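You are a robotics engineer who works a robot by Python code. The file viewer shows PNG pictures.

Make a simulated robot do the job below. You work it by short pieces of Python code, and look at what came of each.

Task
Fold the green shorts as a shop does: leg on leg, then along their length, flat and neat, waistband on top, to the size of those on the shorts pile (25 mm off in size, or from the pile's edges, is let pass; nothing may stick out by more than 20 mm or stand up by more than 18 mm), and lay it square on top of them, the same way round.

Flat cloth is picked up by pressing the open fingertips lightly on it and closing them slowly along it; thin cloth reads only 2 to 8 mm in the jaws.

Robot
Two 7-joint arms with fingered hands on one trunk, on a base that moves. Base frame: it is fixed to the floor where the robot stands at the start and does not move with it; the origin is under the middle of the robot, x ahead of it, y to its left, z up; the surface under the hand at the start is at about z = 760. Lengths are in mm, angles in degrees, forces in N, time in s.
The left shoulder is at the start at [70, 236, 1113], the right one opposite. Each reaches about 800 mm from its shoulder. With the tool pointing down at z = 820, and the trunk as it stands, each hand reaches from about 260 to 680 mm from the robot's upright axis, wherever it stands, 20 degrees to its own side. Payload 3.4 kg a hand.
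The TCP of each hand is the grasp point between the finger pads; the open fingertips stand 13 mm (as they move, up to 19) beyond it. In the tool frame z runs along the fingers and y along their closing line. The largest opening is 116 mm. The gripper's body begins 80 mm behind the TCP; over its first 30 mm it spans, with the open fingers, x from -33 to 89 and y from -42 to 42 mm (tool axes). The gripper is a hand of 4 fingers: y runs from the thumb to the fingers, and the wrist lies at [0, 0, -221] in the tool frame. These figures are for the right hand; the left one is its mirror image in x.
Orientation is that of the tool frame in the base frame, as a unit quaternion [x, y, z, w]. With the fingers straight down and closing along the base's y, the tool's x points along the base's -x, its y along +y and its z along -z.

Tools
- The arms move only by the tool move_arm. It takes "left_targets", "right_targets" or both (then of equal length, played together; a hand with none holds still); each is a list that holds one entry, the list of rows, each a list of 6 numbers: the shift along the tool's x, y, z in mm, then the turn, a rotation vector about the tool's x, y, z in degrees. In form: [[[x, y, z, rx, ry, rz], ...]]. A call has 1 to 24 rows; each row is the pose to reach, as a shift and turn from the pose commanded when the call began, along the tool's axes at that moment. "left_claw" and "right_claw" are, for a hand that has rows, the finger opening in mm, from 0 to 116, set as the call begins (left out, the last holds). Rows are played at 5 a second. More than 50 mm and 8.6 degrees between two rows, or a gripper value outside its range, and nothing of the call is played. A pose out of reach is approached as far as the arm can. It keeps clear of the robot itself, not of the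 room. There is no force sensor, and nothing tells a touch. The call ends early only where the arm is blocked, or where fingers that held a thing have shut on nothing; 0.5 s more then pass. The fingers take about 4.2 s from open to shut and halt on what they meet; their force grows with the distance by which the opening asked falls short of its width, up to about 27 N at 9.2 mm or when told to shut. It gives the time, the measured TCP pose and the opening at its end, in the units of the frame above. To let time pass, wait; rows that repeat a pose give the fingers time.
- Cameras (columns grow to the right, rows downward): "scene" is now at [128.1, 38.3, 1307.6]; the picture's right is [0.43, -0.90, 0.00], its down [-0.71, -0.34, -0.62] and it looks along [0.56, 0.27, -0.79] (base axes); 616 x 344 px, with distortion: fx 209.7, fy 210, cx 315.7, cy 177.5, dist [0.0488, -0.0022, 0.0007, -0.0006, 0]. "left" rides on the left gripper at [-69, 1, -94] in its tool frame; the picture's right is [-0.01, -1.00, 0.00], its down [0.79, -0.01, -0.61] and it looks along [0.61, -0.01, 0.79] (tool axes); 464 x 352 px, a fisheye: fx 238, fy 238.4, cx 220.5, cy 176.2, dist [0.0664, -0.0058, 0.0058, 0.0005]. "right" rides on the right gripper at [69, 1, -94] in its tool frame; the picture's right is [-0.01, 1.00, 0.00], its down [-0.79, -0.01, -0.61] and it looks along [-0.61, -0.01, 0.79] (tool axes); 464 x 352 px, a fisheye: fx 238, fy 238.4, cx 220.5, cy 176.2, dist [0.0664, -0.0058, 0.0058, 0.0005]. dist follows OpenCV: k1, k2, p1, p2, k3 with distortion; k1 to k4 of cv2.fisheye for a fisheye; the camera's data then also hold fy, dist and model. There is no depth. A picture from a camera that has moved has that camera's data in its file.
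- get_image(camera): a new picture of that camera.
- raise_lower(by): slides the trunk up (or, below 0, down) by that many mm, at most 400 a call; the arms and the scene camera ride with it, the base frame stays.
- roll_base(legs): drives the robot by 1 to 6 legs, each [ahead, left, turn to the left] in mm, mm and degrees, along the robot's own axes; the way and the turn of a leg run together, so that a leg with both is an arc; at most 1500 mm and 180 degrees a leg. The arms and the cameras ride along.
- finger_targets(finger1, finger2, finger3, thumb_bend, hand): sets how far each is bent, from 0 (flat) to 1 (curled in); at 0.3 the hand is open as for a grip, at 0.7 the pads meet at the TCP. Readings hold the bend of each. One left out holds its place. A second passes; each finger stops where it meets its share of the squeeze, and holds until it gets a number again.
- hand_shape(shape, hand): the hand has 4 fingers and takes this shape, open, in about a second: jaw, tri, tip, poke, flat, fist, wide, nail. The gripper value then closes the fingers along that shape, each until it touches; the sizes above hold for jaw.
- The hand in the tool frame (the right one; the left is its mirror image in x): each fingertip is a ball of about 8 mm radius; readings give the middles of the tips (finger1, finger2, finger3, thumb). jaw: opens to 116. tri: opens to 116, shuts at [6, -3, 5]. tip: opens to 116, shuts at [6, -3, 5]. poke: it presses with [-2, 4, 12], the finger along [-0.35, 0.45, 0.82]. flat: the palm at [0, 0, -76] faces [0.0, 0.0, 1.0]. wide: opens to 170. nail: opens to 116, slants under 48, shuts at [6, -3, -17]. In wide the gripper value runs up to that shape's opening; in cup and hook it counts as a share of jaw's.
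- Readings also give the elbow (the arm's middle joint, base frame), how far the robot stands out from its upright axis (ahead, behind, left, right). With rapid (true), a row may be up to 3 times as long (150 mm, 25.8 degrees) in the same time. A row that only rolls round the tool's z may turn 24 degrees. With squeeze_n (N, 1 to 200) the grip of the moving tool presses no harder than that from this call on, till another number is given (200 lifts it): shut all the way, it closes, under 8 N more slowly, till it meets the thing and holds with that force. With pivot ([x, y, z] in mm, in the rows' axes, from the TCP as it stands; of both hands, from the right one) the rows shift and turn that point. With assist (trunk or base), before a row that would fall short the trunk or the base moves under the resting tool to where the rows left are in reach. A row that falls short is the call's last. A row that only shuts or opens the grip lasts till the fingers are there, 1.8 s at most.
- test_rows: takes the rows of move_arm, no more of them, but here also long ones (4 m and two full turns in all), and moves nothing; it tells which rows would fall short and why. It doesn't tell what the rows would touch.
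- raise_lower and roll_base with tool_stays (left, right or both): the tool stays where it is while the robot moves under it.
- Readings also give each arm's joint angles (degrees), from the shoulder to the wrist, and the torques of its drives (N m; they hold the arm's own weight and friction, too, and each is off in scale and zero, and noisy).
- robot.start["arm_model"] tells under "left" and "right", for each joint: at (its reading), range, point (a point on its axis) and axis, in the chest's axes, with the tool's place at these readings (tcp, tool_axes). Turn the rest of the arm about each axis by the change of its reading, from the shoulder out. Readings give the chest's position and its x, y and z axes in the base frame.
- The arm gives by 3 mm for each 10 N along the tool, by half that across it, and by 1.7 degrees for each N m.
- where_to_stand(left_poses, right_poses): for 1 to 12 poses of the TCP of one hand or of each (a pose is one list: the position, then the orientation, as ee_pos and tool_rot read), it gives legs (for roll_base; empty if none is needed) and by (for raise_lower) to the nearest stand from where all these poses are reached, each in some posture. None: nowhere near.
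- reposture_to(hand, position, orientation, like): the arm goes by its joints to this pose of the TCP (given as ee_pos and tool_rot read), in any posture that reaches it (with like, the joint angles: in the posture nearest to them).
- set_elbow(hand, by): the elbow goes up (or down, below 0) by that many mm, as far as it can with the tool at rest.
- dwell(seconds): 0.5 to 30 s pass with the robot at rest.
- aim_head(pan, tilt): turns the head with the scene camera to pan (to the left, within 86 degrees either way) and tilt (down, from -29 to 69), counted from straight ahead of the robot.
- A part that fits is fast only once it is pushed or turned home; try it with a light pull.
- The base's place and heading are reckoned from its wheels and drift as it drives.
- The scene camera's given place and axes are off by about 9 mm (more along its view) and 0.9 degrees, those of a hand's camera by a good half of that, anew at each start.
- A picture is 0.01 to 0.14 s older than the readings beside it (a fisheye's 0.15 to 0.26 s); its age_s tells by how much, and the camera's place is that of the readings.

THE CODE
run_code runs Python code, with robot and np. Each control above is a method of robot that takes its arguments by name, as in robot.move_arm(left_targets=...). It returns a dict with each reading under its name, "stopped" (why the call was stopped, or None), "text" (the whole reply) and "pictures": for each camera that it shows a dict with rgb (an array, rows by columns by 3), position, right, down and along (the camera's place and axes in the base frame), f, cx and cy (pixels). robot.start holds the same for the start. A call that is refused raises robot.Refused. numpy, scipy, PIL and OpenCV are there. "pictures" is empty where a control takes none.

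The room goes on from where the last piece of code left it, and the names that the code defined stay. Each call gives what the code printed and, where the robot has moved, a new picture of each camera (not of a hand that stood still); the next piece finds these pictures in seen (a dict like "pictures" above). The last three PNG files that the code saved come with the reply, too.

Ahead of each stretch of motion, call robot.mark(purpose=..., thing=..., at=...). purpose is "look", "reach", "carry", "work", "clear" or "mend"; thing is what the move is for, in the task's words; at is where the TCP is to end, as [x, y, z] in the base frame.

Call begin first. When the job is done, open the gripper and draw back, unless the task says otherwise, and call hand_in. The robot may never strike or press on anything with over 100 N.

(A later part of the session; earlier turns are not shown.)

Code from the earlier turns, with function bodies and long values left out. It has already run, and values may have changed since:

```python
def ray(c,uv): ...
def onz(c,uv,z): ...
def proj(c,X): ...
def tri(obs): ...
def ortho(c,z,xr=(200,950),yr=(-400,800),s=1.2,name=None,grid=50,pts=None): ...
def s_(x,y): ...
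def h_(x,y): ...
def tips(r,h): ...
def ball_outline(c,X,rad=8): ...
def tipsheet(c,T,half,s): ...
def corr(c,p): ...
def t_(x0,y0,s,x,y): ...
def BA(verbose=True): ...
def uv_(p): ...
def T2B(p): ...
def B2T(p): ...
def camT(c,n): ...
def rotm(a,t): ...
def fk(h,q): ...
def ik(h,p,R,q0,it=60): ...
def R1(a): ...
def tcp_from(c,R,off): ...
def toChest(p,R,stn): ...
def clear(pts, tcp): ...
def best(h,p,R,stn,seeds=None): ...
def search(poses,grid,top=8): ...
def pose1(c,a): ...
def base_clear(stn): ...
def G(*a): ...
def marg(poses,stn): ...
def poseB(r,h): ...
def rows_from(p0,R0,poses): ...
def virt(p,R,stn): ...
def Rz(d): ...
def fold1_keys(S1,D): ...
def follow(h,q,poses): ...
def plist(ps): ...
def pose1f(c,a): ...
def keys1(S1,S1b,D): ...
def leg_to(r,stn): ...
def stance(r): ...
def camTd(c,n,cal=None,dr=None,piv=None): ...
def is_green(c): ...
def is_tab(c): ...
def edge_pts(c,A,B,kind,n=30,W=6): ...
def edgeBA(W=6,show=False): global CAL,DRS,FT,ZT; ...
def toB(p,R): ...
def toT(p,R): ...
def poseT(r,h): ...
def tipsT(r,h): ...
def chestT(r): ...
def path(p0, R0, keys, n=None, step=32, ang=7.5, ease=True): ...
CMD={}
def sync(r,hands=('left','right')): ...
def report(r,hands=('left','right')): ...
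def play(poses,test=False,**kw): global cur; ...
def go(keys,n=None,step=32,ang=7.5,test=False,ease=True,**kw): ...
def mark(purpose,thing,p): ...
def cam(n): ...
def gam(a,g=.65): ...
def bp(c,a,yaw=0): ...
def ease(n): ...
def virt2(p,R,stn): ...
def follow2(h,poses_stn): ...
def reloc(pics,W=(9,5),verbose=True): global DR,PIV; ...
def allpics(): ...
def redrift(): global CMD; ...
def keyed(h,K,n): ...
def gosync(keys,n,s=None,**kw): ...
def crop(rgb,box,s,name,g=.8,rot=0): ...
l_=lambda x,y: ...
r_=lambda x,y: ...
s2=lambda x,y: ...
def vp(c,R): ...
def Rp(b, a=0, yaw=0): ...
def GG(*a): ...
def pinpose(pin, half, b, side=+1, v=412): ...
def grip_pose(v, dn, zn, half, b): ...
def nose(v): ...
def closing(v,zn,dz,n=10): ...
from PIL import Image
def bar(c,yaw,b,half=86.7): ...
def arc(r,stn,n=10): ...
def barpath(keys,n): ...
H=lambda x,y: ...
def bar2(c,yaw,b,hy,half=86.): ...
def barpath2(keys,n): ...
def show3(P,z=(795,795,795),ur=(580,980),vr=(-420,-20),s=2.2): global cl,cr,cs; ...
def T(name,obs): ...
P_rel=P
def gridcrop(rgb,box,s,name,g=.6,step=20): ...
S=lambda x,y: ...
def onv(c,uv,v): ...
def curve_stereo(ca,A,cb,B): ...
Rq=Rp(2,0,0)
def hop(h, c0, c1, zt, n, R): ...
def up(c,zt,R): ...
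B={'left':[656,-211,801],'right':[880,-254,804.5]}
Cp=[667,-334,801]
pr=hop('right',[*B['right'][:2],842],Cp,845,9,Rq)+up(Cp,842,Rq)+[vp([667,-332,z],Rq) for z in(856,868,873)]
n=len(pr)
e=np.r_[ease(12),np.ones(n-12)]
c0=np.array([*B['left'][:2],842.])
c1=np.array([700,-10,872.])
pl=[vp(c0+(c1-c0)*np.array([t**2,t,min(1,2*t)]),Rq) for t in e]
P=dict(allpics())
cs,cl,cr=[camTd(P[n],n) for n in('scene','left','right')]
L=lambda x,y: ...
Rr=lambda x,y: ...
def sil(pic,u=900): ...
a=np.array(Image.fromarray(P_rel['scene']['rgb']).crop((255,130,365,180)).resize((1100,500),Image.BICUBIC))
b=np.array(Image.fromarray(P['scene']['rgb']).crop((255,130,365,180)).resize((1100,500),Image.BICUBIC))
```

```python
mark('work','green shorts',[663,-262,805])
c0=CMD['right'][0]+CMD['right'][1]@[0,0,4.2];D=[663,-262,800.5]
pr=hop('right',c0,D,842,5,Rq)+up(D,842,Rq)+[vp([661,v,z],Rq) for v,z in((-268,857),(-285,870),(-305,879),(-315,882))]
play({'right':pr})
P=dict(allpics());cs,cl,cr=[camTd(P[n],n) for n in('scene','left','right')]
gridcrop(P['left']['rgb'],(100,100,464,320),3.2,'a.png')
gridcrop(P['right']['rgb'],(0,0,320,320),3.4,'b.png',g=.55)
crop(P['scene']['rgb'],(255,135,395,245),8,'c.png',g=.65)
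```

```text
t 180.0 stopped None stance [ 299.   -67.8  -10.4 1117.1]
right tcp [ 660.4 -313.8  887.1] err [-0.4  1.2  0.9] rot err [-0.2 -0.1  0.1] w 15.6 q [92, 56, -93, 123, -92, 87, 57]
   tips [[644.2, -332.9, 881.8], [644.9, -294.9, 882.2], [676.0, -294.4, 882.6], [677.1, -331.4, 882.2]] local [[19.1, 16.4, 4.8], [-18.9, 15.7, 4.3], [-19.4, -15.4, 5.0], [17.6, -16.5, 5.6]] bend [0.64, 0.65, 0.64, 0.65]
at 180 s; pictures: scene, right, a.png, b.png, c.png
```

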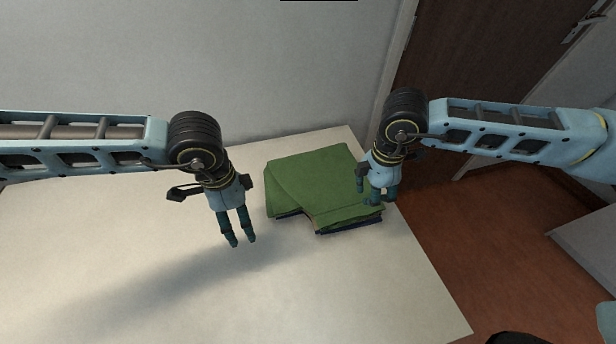

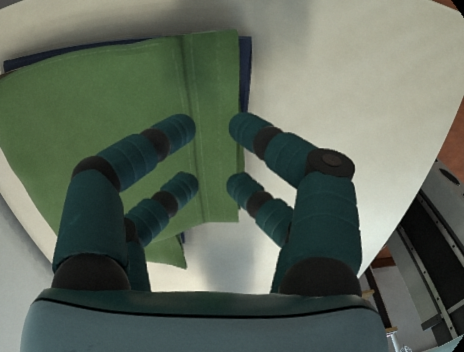

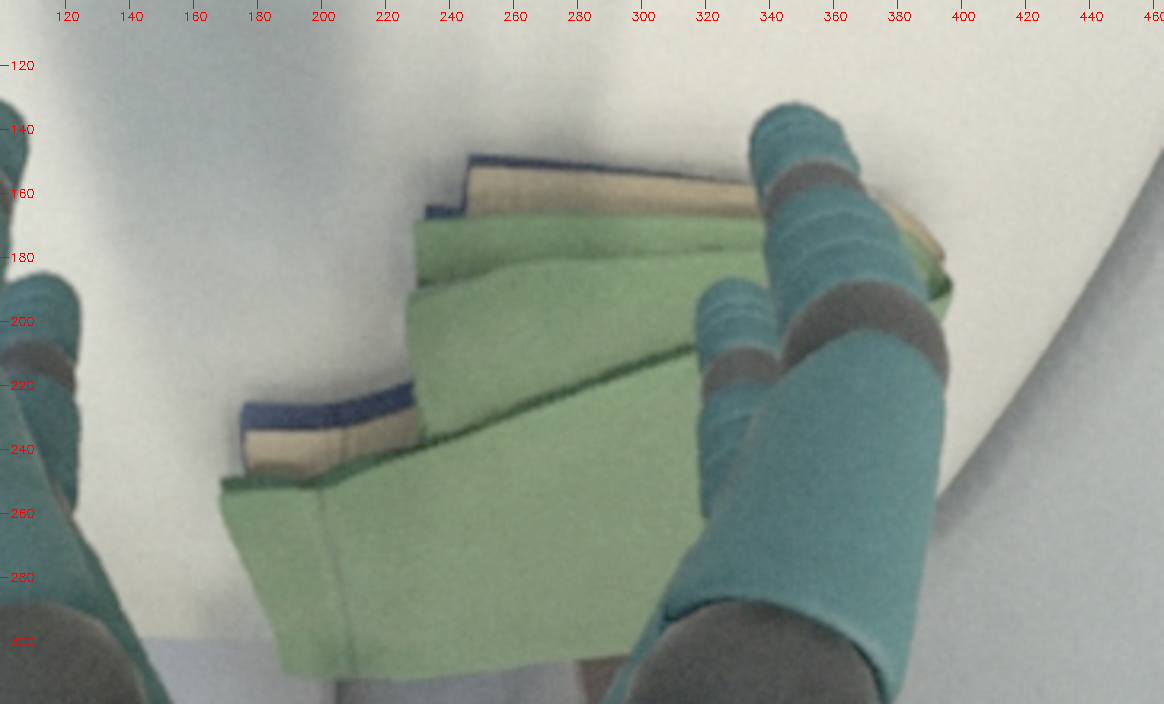

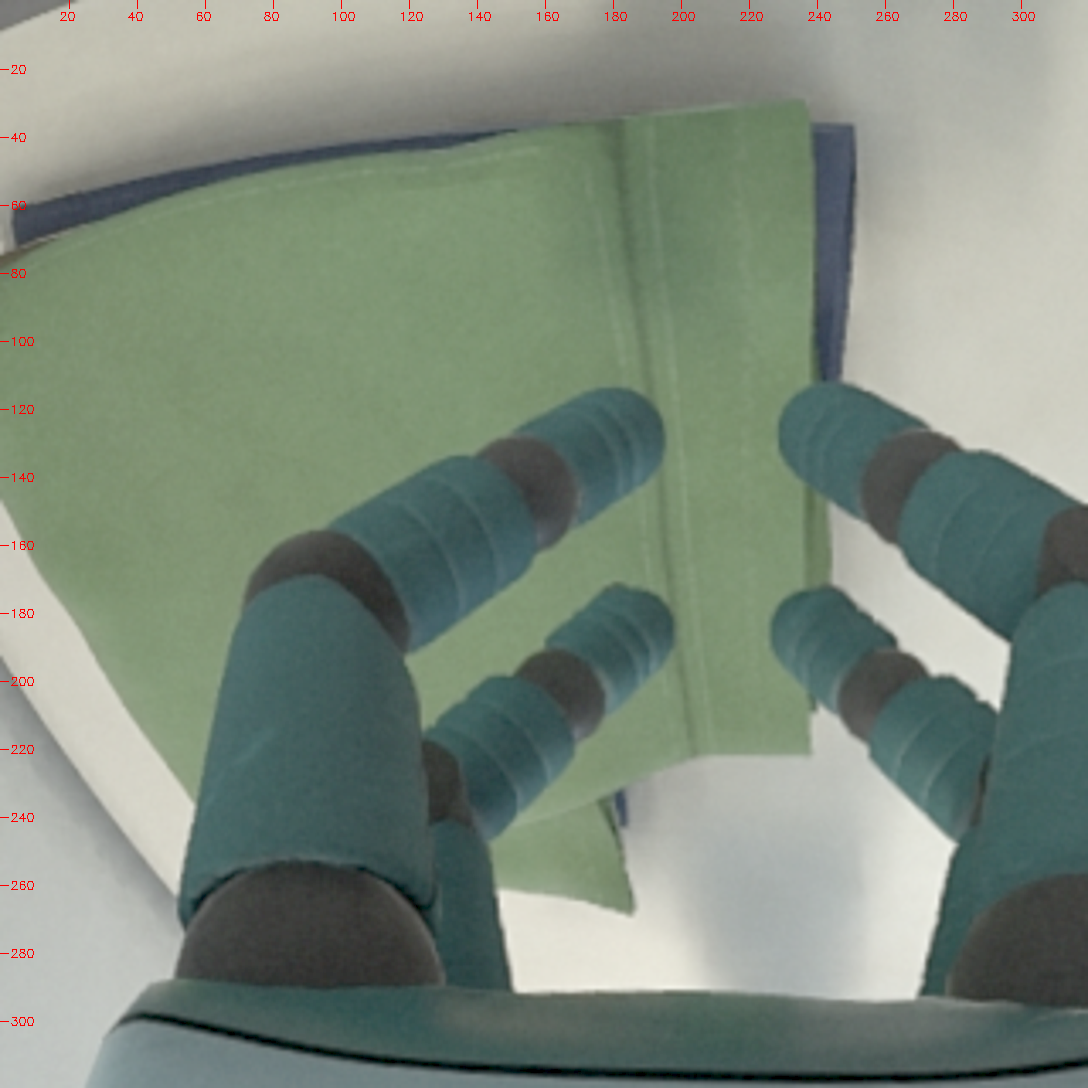

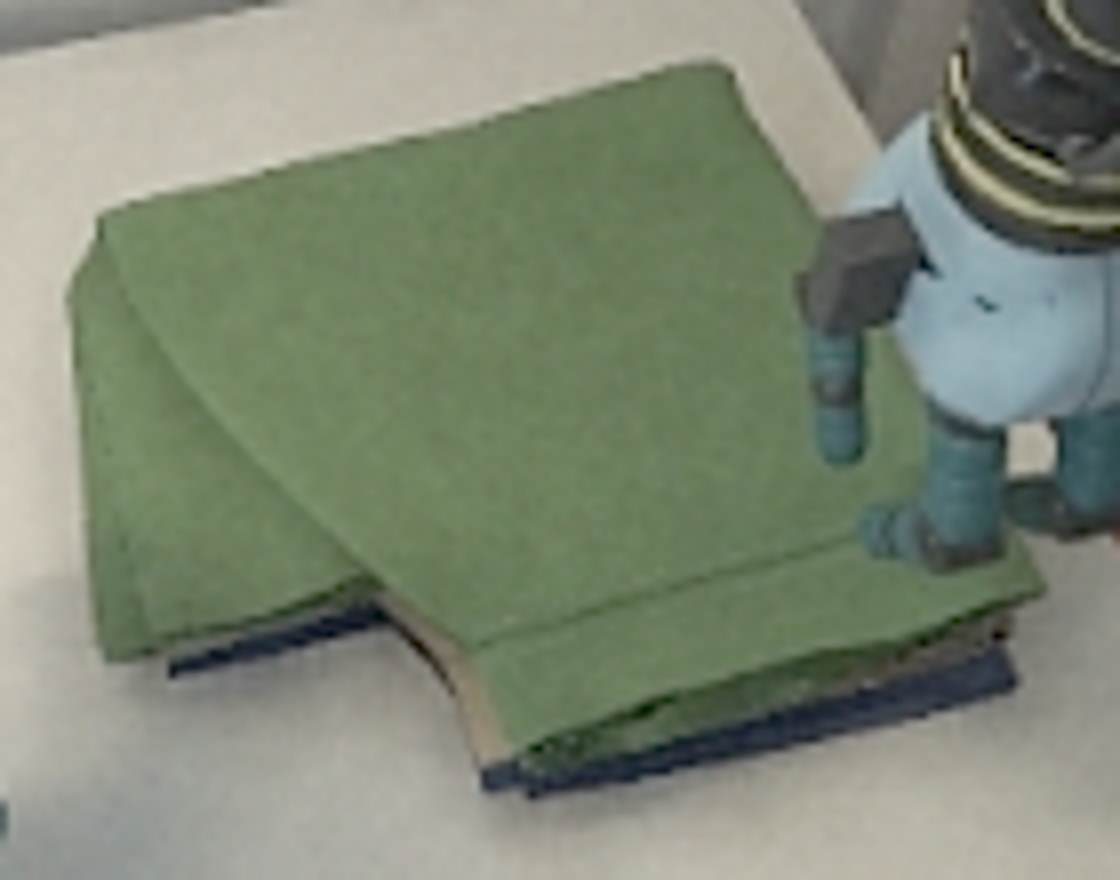

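```python
mark('clear','green shorts',[590,-365,975])
go({'right':[(np.array([590,-365,975.]),Rp(5,0,0))],'left':[(np.array([620,20,960.]),Rp(5,0,0))]},n=14,right_claw=116,left_claw=116)
P=dict(allpics());show3(P,(805,805,805))
```

```text
t 183.2 stopped None stance [ 299.   -67.8  -10.4 1114.5]
right tcp [ 589.9 -363.4  975.5] err [-0.1  1.6  0.5] rot err [-0.3 -0.  -0. ] w 115.9 q [101, 76, -83, 138, -79, 97, 52]
   tips [[524.5, -382.4, 964.8], [523.4, -344.3, 965.1], [656.1, -344.5, 976.3], [655.8, -382.5, 975.6]] local [[19.0, 66.1, 5.1], [-19.1, 67.1, 4.4], [-18.9, -66.0, 4.9], [19.1, -65.7, 5.8]] bend [0.3, 0.3, 0.3, 0.3]
left tcp [620.3  21.4 960. ] err [0.3 1.4 0. ] rot err [-0.  -0.  -0.2] w 115.5 q [122, 54, -104, 143, -74, 84, 96]
   tips [[554.5, 40.8, 949.0], [555.2, 2.6, 949.7], [686.4, 2.9, 961.7], [686.5, 38.6, 961.0]] local [[-19.2, 66.6, 5.2], [19.0, 65.7, 4.5], [18.3, -66.0, 4.1], [-17.4, -66.0, 4.8]] bend [0.3, 0.3, 0.3, 0.3]
at 183 s; pictures: scene, right, left, a.png, b.png, c.png
```

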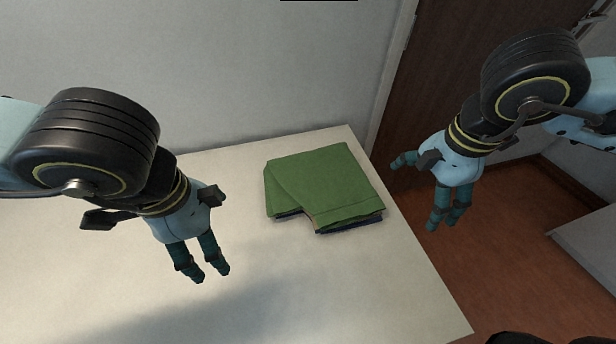

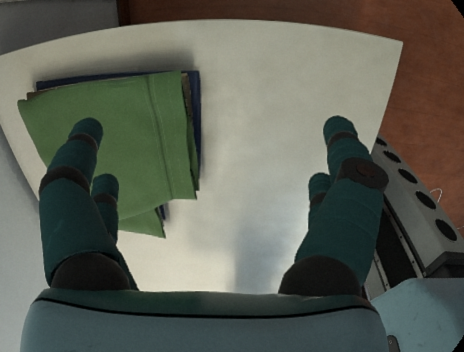

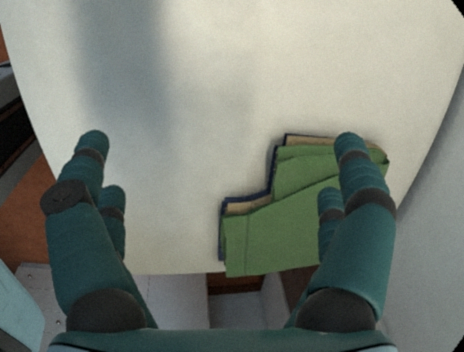

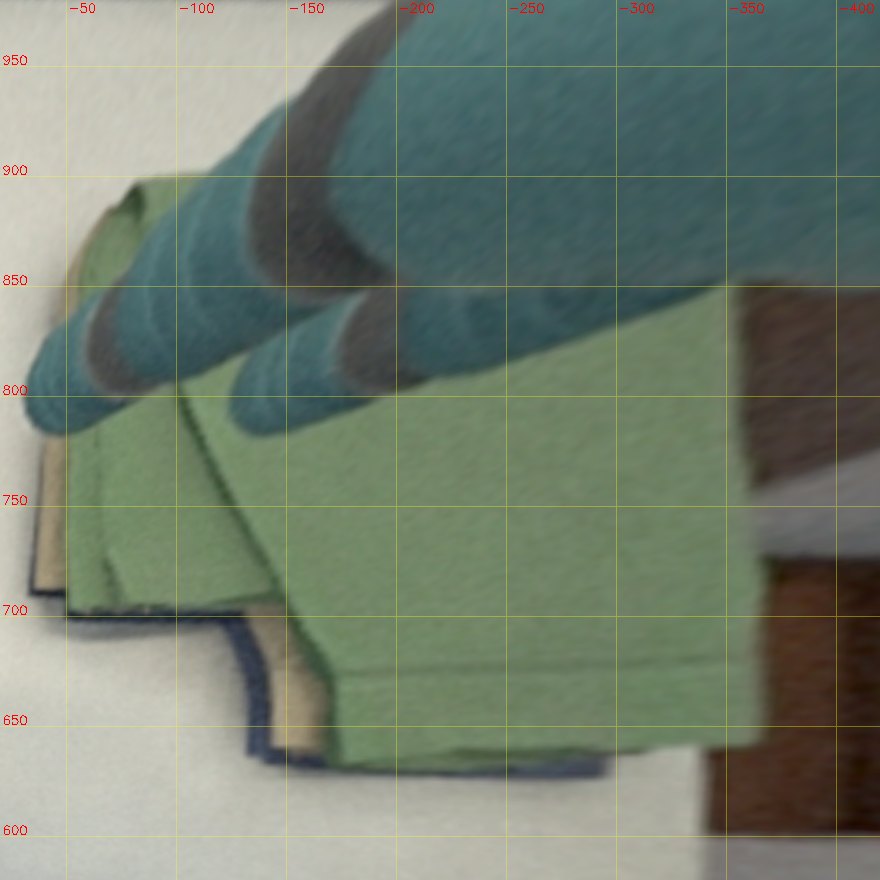

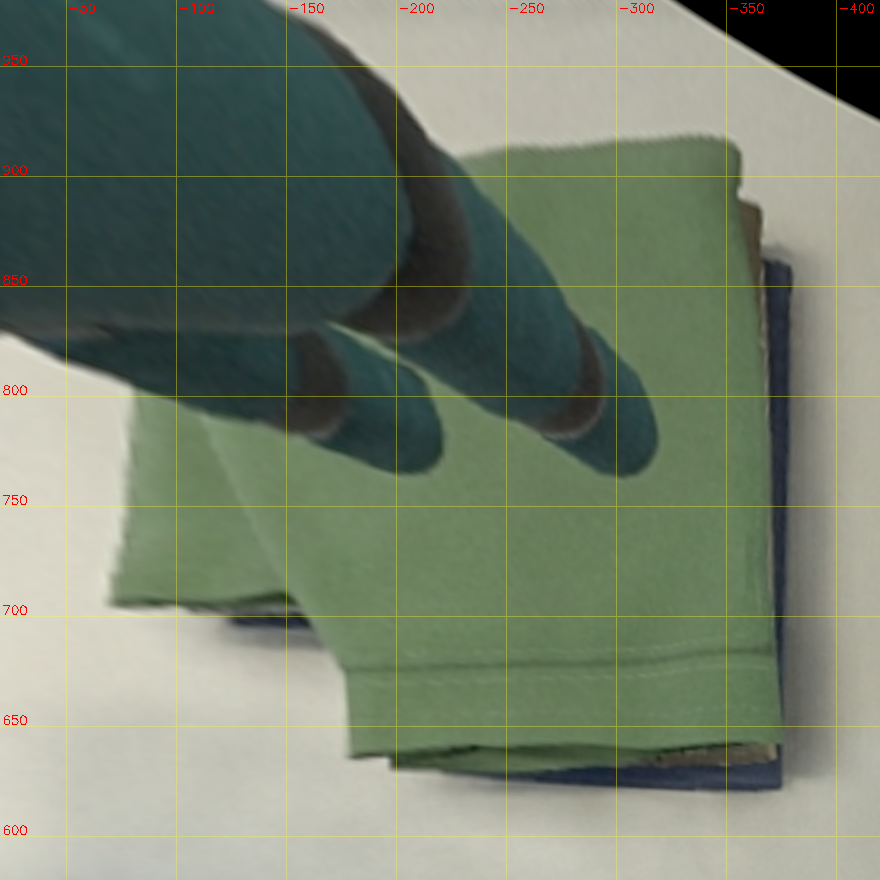

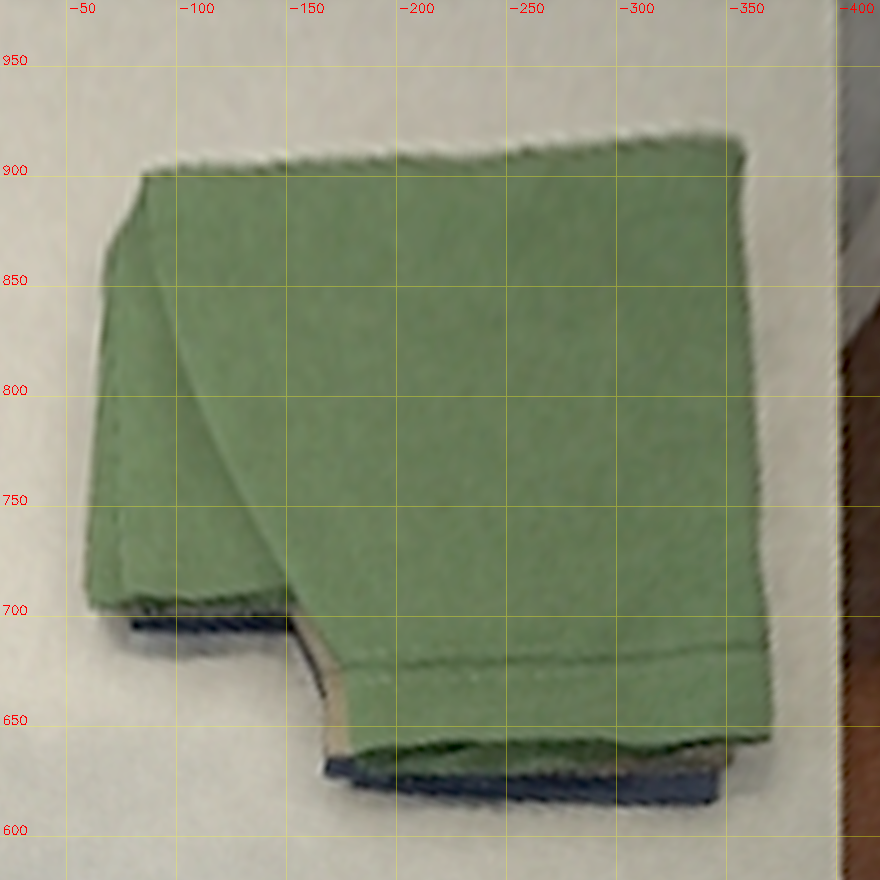

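Request:
hand_in()

```text
Handed in.
```

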